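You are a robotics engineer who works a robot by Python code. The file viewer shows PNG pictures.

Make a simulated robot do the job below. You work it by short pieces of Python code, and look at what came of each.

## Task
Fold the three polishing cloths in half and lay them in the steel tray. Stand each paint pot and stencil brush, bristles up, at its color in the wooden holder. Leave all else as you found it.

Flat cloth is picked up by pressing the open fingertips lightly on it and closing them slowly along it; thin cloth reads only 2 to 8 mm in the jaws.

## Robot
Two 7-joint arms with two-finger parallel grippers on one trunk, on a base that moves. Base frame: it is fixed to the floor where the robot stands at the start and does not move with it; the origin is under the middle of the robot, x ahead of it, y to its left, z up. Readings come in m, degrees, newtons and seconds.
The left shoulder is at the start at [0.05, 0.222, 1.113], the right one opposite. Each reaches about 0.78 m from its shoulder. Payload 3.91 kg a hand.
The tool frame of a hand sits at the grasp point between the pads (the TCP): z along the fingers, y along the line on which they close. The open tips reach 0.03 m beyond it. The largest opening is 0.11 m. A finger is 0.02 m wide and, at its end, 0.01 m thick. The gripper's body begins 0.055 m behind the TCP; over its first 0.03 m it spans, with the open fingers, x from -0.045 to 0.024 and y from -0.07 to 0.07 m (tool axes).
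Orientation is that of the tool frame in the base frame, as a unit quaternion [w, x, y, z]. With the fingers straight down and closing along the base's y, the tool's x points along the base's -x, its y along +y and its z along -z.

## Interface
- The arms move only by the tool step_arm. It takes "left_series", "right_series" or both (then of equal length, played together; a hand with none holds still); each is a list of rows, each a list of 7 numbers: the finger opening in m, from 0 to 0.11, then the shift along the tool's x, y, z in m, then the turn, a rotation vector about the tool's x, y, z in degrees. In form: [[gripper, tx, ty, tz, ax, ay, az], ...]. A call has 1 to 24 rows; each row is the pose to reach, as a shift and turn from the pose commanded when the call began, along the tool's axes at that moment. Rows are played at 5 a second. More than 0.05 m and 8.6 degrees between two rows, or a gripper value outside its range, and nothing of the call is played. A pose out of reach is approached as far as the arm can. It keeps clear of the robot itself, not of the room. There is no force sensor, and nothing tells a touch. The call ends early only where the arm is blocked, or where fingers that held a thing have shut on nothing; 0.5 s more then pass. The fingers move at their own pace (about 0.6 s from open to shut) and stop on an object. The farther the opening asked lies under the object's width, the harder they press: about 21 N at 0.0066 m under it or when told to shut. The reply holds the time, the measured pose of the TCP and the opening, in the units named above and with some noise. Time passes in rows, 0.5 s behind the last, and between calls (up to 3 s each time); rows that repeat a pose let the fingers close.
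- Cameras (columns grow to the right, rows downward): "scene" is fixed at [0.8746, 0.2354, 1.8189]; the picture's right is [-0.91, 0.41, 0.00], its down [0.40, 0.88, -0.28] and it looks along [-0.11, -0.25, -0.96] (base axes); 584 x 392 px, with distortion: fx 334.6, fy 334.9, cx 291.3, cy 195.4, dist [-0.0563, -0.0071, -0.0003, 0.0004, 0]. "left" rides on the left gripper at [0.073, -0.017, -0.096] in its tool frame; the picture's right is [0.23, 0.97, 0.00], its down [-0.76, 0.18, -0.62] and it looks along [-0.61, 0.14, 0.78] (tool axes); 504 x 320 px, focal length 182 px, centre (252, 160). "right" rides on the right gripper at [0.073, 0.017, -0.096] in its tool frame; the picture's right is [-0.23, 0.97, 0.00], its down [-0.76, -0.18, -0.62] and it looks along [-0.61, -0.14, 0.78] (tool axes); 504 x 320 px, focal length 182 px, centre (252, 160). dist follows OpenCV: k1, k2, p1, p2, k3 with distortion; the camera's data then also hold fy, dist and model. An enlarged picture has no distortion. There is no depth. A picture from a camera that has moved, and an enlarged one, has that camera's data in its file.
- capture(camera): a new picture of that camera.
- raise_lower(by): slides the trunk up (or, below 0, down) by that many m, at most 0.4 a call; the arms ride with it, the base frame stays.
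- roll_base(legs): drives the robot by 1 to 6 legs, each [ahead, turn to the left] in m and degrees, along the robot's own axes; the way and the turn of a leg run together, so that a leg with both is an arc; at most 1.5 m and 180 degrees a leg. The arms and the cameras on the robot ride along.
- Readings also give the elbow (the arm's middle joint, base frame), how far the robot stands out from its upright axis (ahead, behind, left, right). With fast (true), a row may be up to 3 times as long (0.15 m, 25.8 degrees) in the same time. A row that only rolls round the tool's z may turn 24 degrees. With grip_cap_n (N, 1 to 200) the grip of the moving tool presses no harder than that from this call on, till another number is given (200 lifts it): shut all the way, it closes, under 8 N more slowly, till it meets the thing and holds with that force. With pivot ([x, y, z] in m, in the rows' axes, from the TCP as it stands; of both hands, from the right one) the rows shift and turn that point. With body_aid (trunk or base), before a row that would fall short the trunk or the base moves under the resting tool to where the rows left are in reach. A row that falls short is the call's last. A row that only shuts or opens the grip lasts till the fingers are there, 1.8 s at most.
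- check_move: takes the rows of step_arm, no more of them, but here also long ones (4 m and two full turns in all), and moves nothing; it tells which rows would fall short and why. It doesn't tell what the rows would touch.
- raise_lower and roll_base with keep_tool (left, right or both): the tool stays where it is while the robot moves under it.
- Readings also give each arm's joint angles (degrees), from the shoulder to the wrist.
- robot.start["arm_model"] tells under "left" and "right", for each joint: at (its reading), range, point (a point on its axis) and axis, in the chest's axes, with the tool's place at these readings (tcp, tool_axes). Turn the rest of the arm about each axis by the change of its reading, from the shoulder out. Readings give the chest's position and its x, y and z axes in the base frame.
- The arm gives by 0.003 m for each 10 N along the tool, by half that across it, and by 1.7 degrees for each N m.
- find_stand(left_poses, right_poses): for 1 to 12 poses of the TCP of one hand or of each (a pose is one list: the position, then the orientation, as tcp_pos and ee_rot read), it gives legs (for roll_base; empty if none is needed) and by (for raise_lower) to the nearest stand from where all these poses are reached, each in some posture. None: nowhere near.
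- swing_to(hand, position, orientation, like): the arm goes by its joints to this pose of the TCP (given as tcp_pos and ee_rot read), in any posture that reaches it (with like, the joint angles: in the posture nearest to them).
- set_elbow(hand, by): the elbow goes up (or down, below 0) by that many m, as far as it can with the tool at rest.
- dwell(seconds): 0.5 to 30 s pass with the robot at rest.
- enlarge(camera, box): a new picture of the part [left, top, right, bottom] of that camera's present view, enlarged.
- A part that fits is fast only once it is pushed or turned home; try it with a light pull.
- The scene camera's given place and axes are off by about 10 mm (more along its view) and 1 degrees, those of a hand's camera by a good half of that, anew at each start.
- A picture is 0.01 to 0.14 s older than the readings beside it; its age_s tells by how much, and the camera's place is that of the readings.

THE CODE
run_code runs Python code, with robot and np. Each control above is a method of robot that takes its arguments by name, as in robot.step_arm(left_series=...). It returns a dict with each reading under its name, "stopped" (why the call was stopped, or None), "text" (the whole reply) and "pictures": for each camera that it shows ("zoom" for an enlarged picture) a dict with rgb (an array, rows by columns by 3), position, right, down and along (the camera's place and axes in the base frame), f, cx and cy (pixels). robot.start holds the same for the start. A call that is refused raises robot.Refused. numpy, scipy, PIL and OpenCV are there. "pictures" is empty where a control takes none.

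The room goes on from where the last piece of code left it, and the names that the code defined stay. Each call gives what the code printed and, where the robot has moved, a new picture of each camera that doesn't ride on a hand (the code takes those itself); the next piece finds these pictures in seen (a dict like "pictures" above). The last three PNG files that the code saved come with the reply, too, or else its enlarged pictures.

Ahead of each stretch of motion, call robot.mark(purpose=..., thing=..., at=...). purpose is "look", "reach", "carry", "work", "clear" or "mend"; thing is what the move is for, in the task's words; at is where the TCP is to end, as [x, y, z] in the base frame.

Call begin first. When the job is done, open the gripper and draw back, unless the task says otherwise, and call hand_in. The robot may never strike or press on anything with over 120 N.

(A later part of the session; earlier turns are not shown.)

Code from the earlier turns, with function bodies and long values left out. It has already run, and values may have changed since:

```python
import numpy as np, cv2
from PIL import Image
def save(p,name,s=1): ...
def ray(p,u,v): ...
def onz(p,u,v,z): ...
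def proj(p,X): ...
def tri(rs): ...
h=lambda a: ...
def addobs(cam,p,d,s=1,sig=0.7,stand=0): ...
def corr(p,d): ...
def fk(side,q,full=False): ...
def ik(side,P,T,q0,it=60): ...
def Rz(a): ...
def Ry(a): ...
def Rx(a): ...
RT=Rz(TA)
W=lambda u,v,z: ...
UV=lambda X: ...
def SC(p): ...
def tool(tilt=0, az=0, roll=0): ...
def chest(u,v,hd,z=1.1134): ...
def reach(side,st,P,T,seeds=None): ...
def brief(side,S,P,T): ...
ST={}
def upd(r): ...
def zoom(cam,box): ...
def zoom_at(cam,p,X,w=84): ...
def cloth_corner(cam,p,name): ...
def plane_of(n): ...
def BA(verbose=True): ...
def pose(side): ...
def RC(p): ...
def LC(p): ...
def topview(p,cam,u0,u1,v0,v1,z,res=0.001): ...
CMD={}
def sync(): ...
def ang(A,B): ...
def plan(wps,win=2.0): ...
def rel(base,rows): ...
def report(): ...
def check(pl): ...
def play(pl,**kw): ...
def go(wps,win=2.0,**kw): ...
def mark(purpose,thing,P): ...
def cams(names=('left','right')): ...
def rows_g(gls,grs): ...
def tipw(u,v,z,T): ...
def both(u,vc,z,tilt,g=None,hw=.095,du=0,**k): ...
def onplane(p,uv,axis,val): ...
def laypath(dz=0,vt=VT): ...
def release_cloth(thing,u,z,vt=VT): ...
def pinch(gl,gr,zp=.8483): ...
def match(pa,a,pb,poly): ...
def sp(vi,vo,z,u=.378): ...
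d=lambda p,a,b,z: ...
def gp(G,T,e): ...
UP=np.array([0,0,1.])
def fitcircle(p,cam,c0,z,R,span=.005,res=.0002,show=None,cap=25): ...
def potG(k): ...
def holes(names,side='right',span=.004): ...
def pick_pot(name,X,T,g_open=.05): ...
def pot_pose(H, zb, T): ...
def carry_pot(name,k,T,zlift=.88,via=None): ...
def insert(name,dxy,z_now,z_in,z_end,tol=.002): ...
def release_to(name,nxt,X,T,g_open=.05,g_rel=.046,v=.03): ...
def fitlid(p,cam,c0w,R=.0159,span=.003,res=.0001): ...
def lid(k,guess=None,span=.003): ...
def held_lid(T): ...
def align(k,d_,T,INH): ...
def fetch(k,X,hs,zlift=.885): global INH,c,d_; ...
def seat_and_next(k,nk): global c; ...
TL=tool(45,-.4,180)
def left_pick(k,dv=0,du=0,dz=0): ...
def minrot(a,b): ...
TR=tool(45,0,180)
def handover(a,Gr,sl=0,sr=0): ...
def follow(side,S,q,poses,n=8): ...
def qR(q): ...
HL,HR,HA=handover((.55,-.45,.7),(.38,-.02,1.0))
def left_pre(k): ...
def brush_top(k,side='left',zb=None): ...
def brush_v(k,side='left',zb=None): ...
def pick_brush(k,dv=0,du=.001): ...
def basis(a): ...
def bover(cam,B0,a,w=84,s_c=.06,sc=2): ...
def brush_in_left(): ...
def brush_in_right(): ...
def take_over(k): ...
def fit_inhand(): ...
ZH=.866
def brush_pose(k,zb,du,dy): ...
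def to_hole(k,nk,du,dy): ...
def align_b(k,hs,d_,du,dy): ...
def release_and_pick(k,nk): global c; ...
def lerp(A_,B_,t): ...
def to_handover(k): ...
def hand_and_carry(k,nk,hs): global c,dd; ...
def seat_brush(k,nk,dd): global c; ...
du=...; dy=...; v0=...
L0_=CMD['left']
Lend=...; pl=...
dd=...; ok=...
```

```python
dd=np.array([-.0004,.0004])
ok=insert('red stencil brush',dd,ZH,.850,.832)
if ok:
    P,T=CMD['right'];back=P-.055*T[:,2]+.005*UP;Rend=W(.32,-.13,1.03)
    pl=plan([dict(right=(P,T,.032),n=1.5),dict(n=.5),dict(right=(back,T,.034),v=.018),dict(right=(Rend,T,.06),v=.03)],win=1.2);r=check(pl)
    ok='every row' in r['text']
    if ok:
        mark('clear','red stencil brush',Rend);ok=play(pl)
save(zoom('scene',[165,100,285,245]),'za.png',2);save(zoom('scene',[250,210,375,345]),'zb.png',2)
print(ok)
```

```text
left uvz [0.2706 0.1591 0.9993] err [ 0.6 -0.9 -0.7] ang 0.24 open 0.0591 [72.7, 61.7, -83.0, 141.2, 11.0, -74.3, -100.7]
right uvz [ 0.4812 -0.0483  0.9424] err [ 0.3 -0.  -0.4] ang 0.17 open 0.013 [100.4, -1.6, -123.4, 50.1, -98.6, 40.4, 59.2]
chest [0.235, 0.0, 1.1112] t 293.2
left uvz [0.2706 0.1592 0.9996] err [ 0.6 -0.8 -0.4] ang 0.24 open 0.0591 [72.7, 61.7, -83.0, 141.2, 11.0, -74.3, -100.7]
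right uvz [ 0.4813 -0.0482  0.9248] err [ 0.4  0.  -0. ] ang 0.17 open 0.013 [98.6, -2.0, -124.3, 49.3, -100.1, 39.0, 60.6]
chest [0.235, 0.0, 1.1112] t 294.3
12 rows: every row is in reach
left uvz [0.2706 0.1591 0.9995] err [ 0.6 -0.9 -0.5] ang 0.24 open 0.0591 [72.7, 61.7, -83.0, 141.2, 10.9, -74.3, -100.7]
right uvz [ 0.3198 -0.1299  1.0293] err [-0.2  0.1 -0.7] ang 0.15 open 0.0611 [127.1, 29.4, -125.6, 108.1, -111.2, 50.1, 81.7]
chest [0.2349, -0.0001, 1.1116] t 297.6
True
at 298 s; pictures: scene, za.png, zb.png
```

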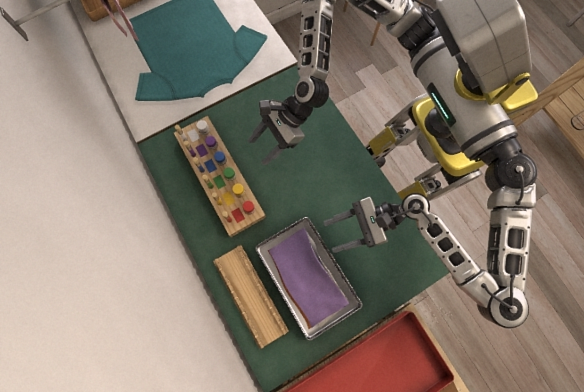

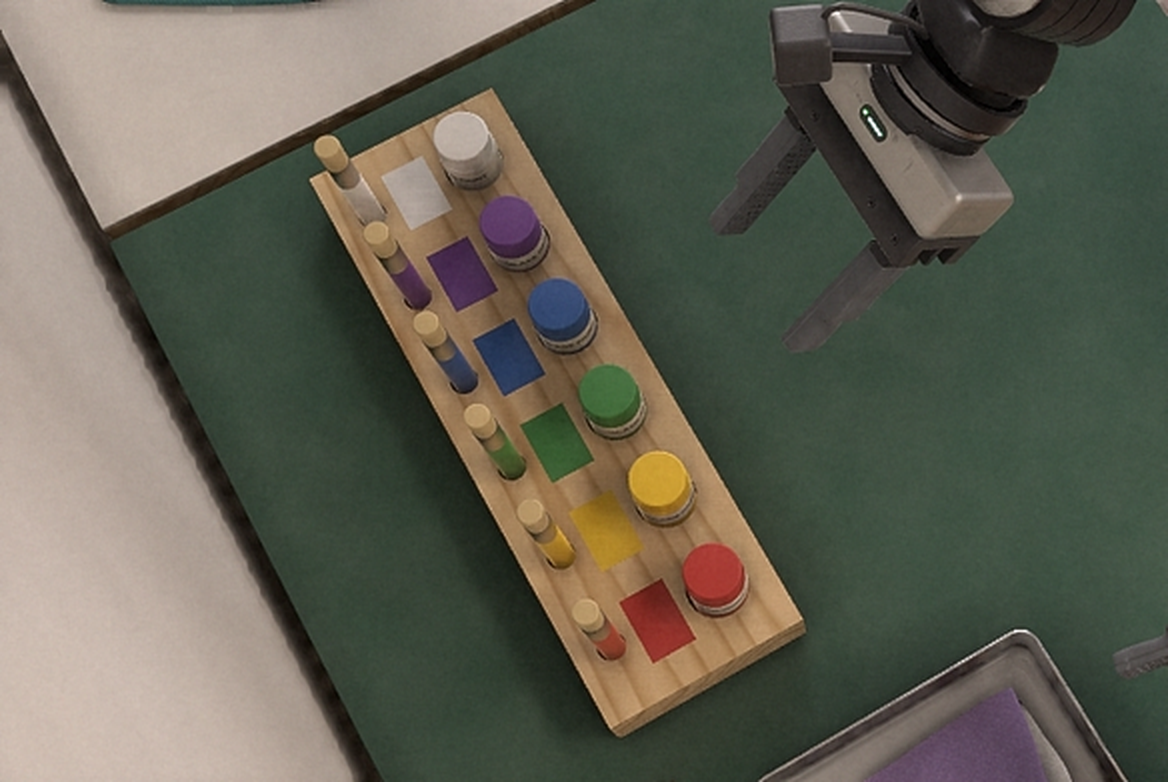

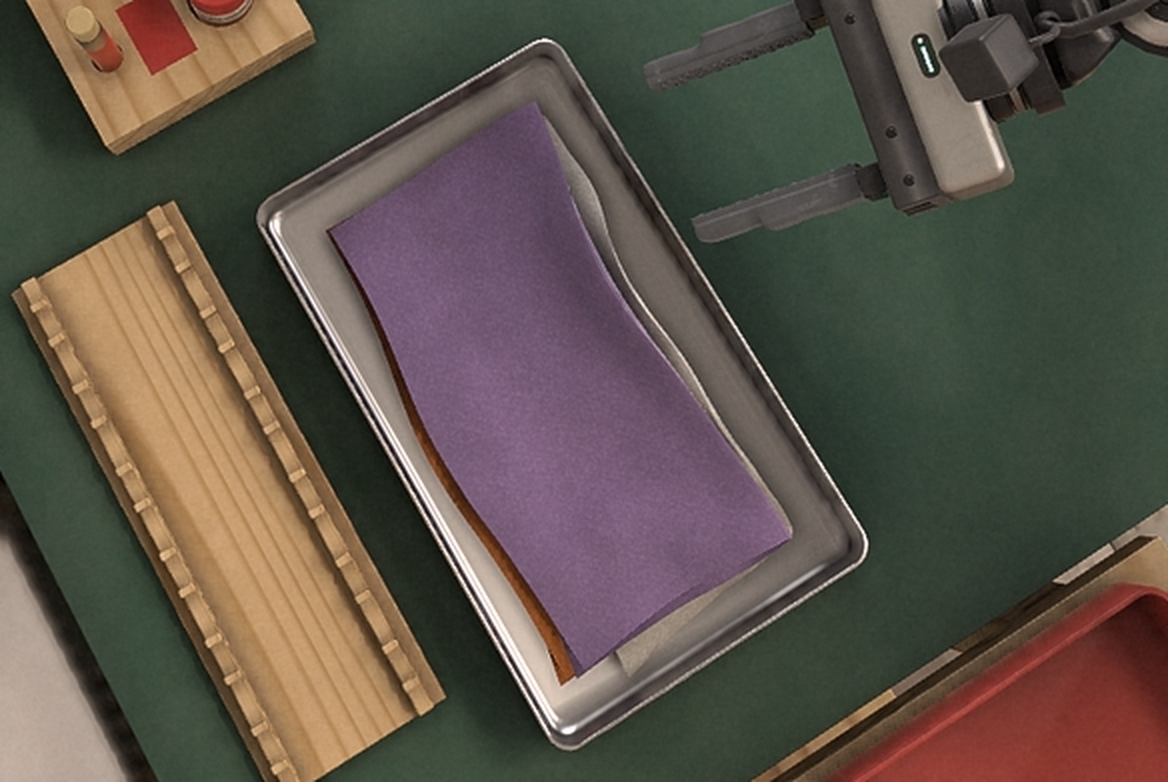

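```python
c=cams(('right','left'))
s0=robot.start['pictures']['scene']['rgb'];s1=robot.capture(camera='scene')['pictures']['scene']['rgb']
Image.fromarray(cv2.resize(np.hstack([s0,s1]).astype(np.uint8),None,fx=1.5,fy=1.5,interpolation=cv2.INTER_CUBIC)).save('cmp.png')
save(zoom('right',[130,20,440,190]),'za.png',2)
save(zoom('left',[100,60,400,250]),'zb.png',2)
```

```text
at 298 s; pictures: cmp.png, za.png, zb.png
```

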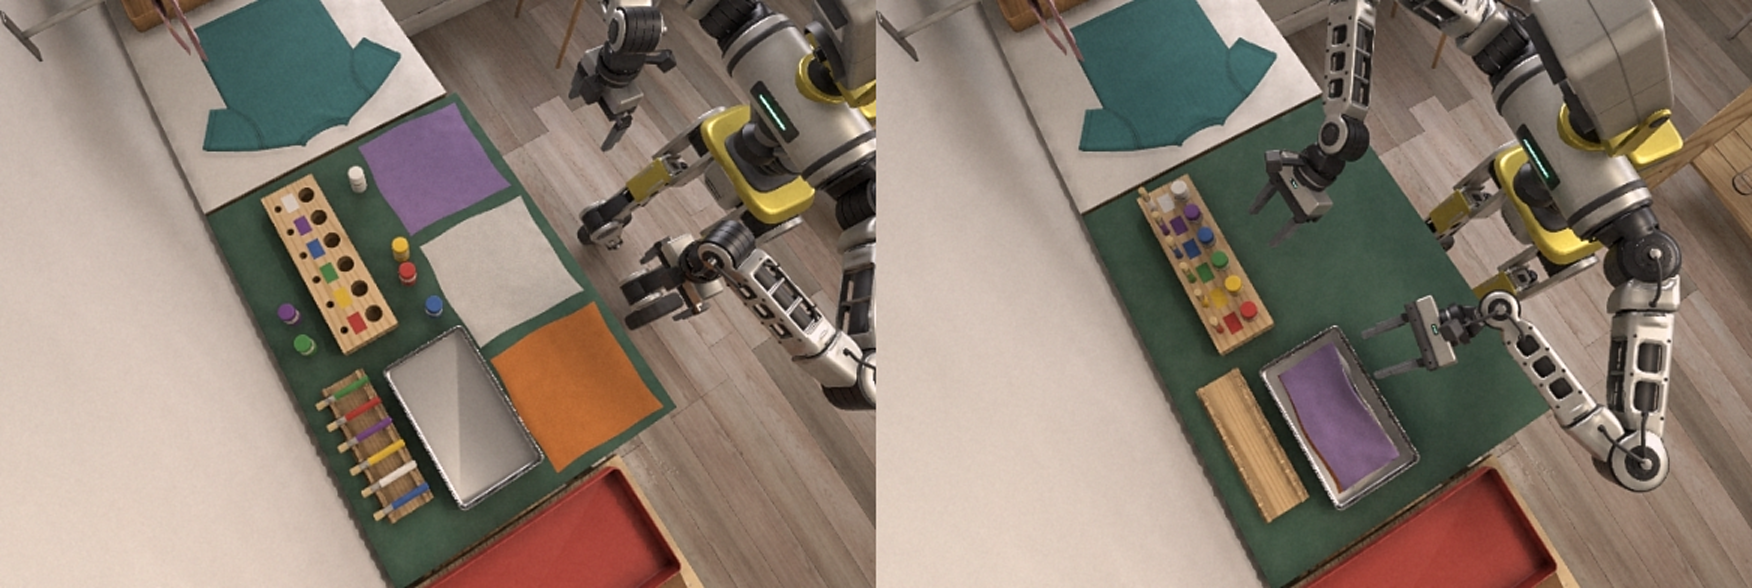

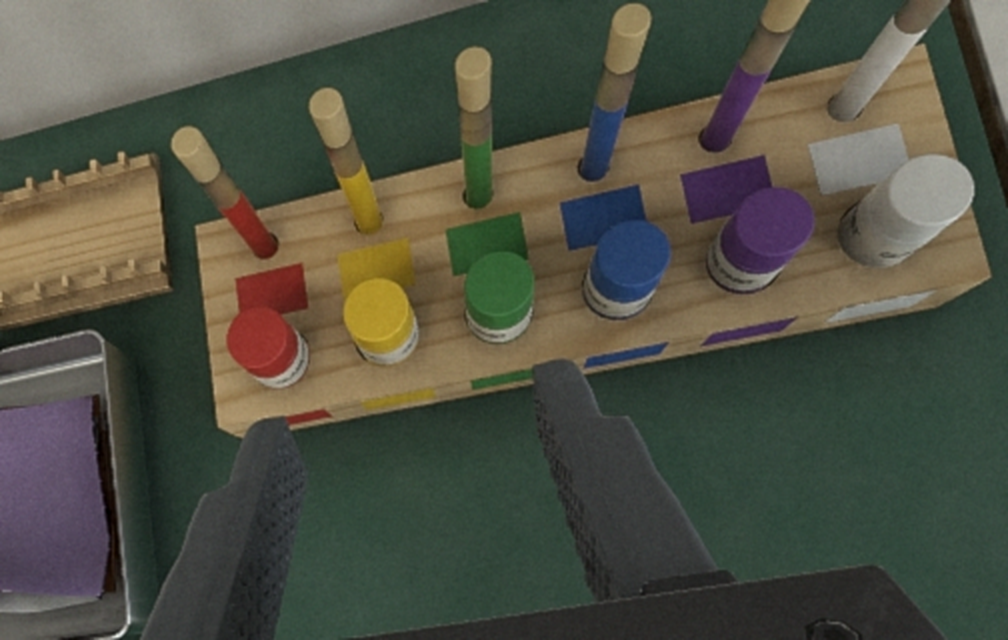

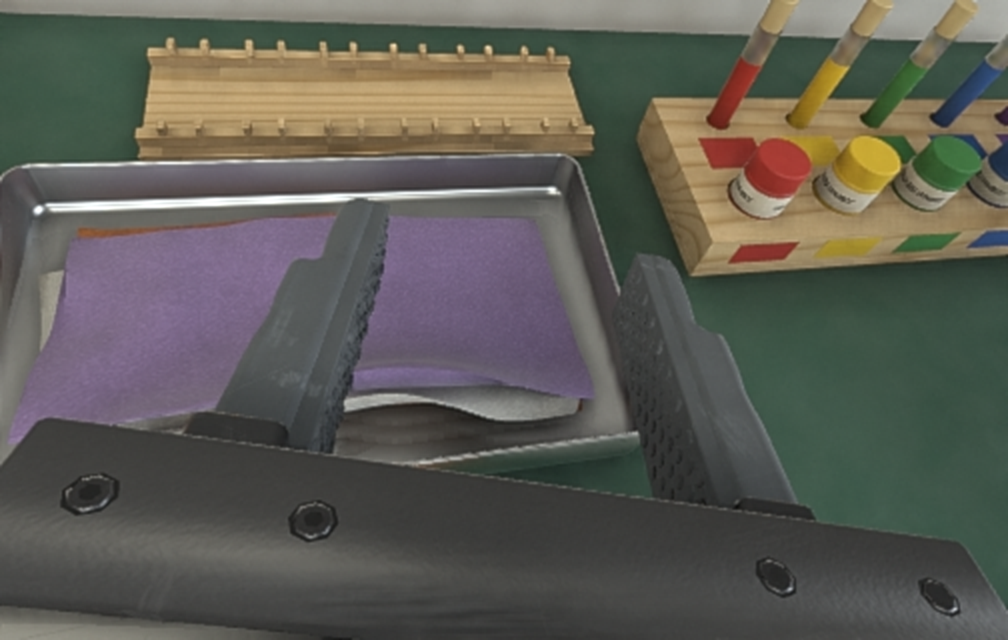

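Request:
hand_in()

```text
Handed in.
```

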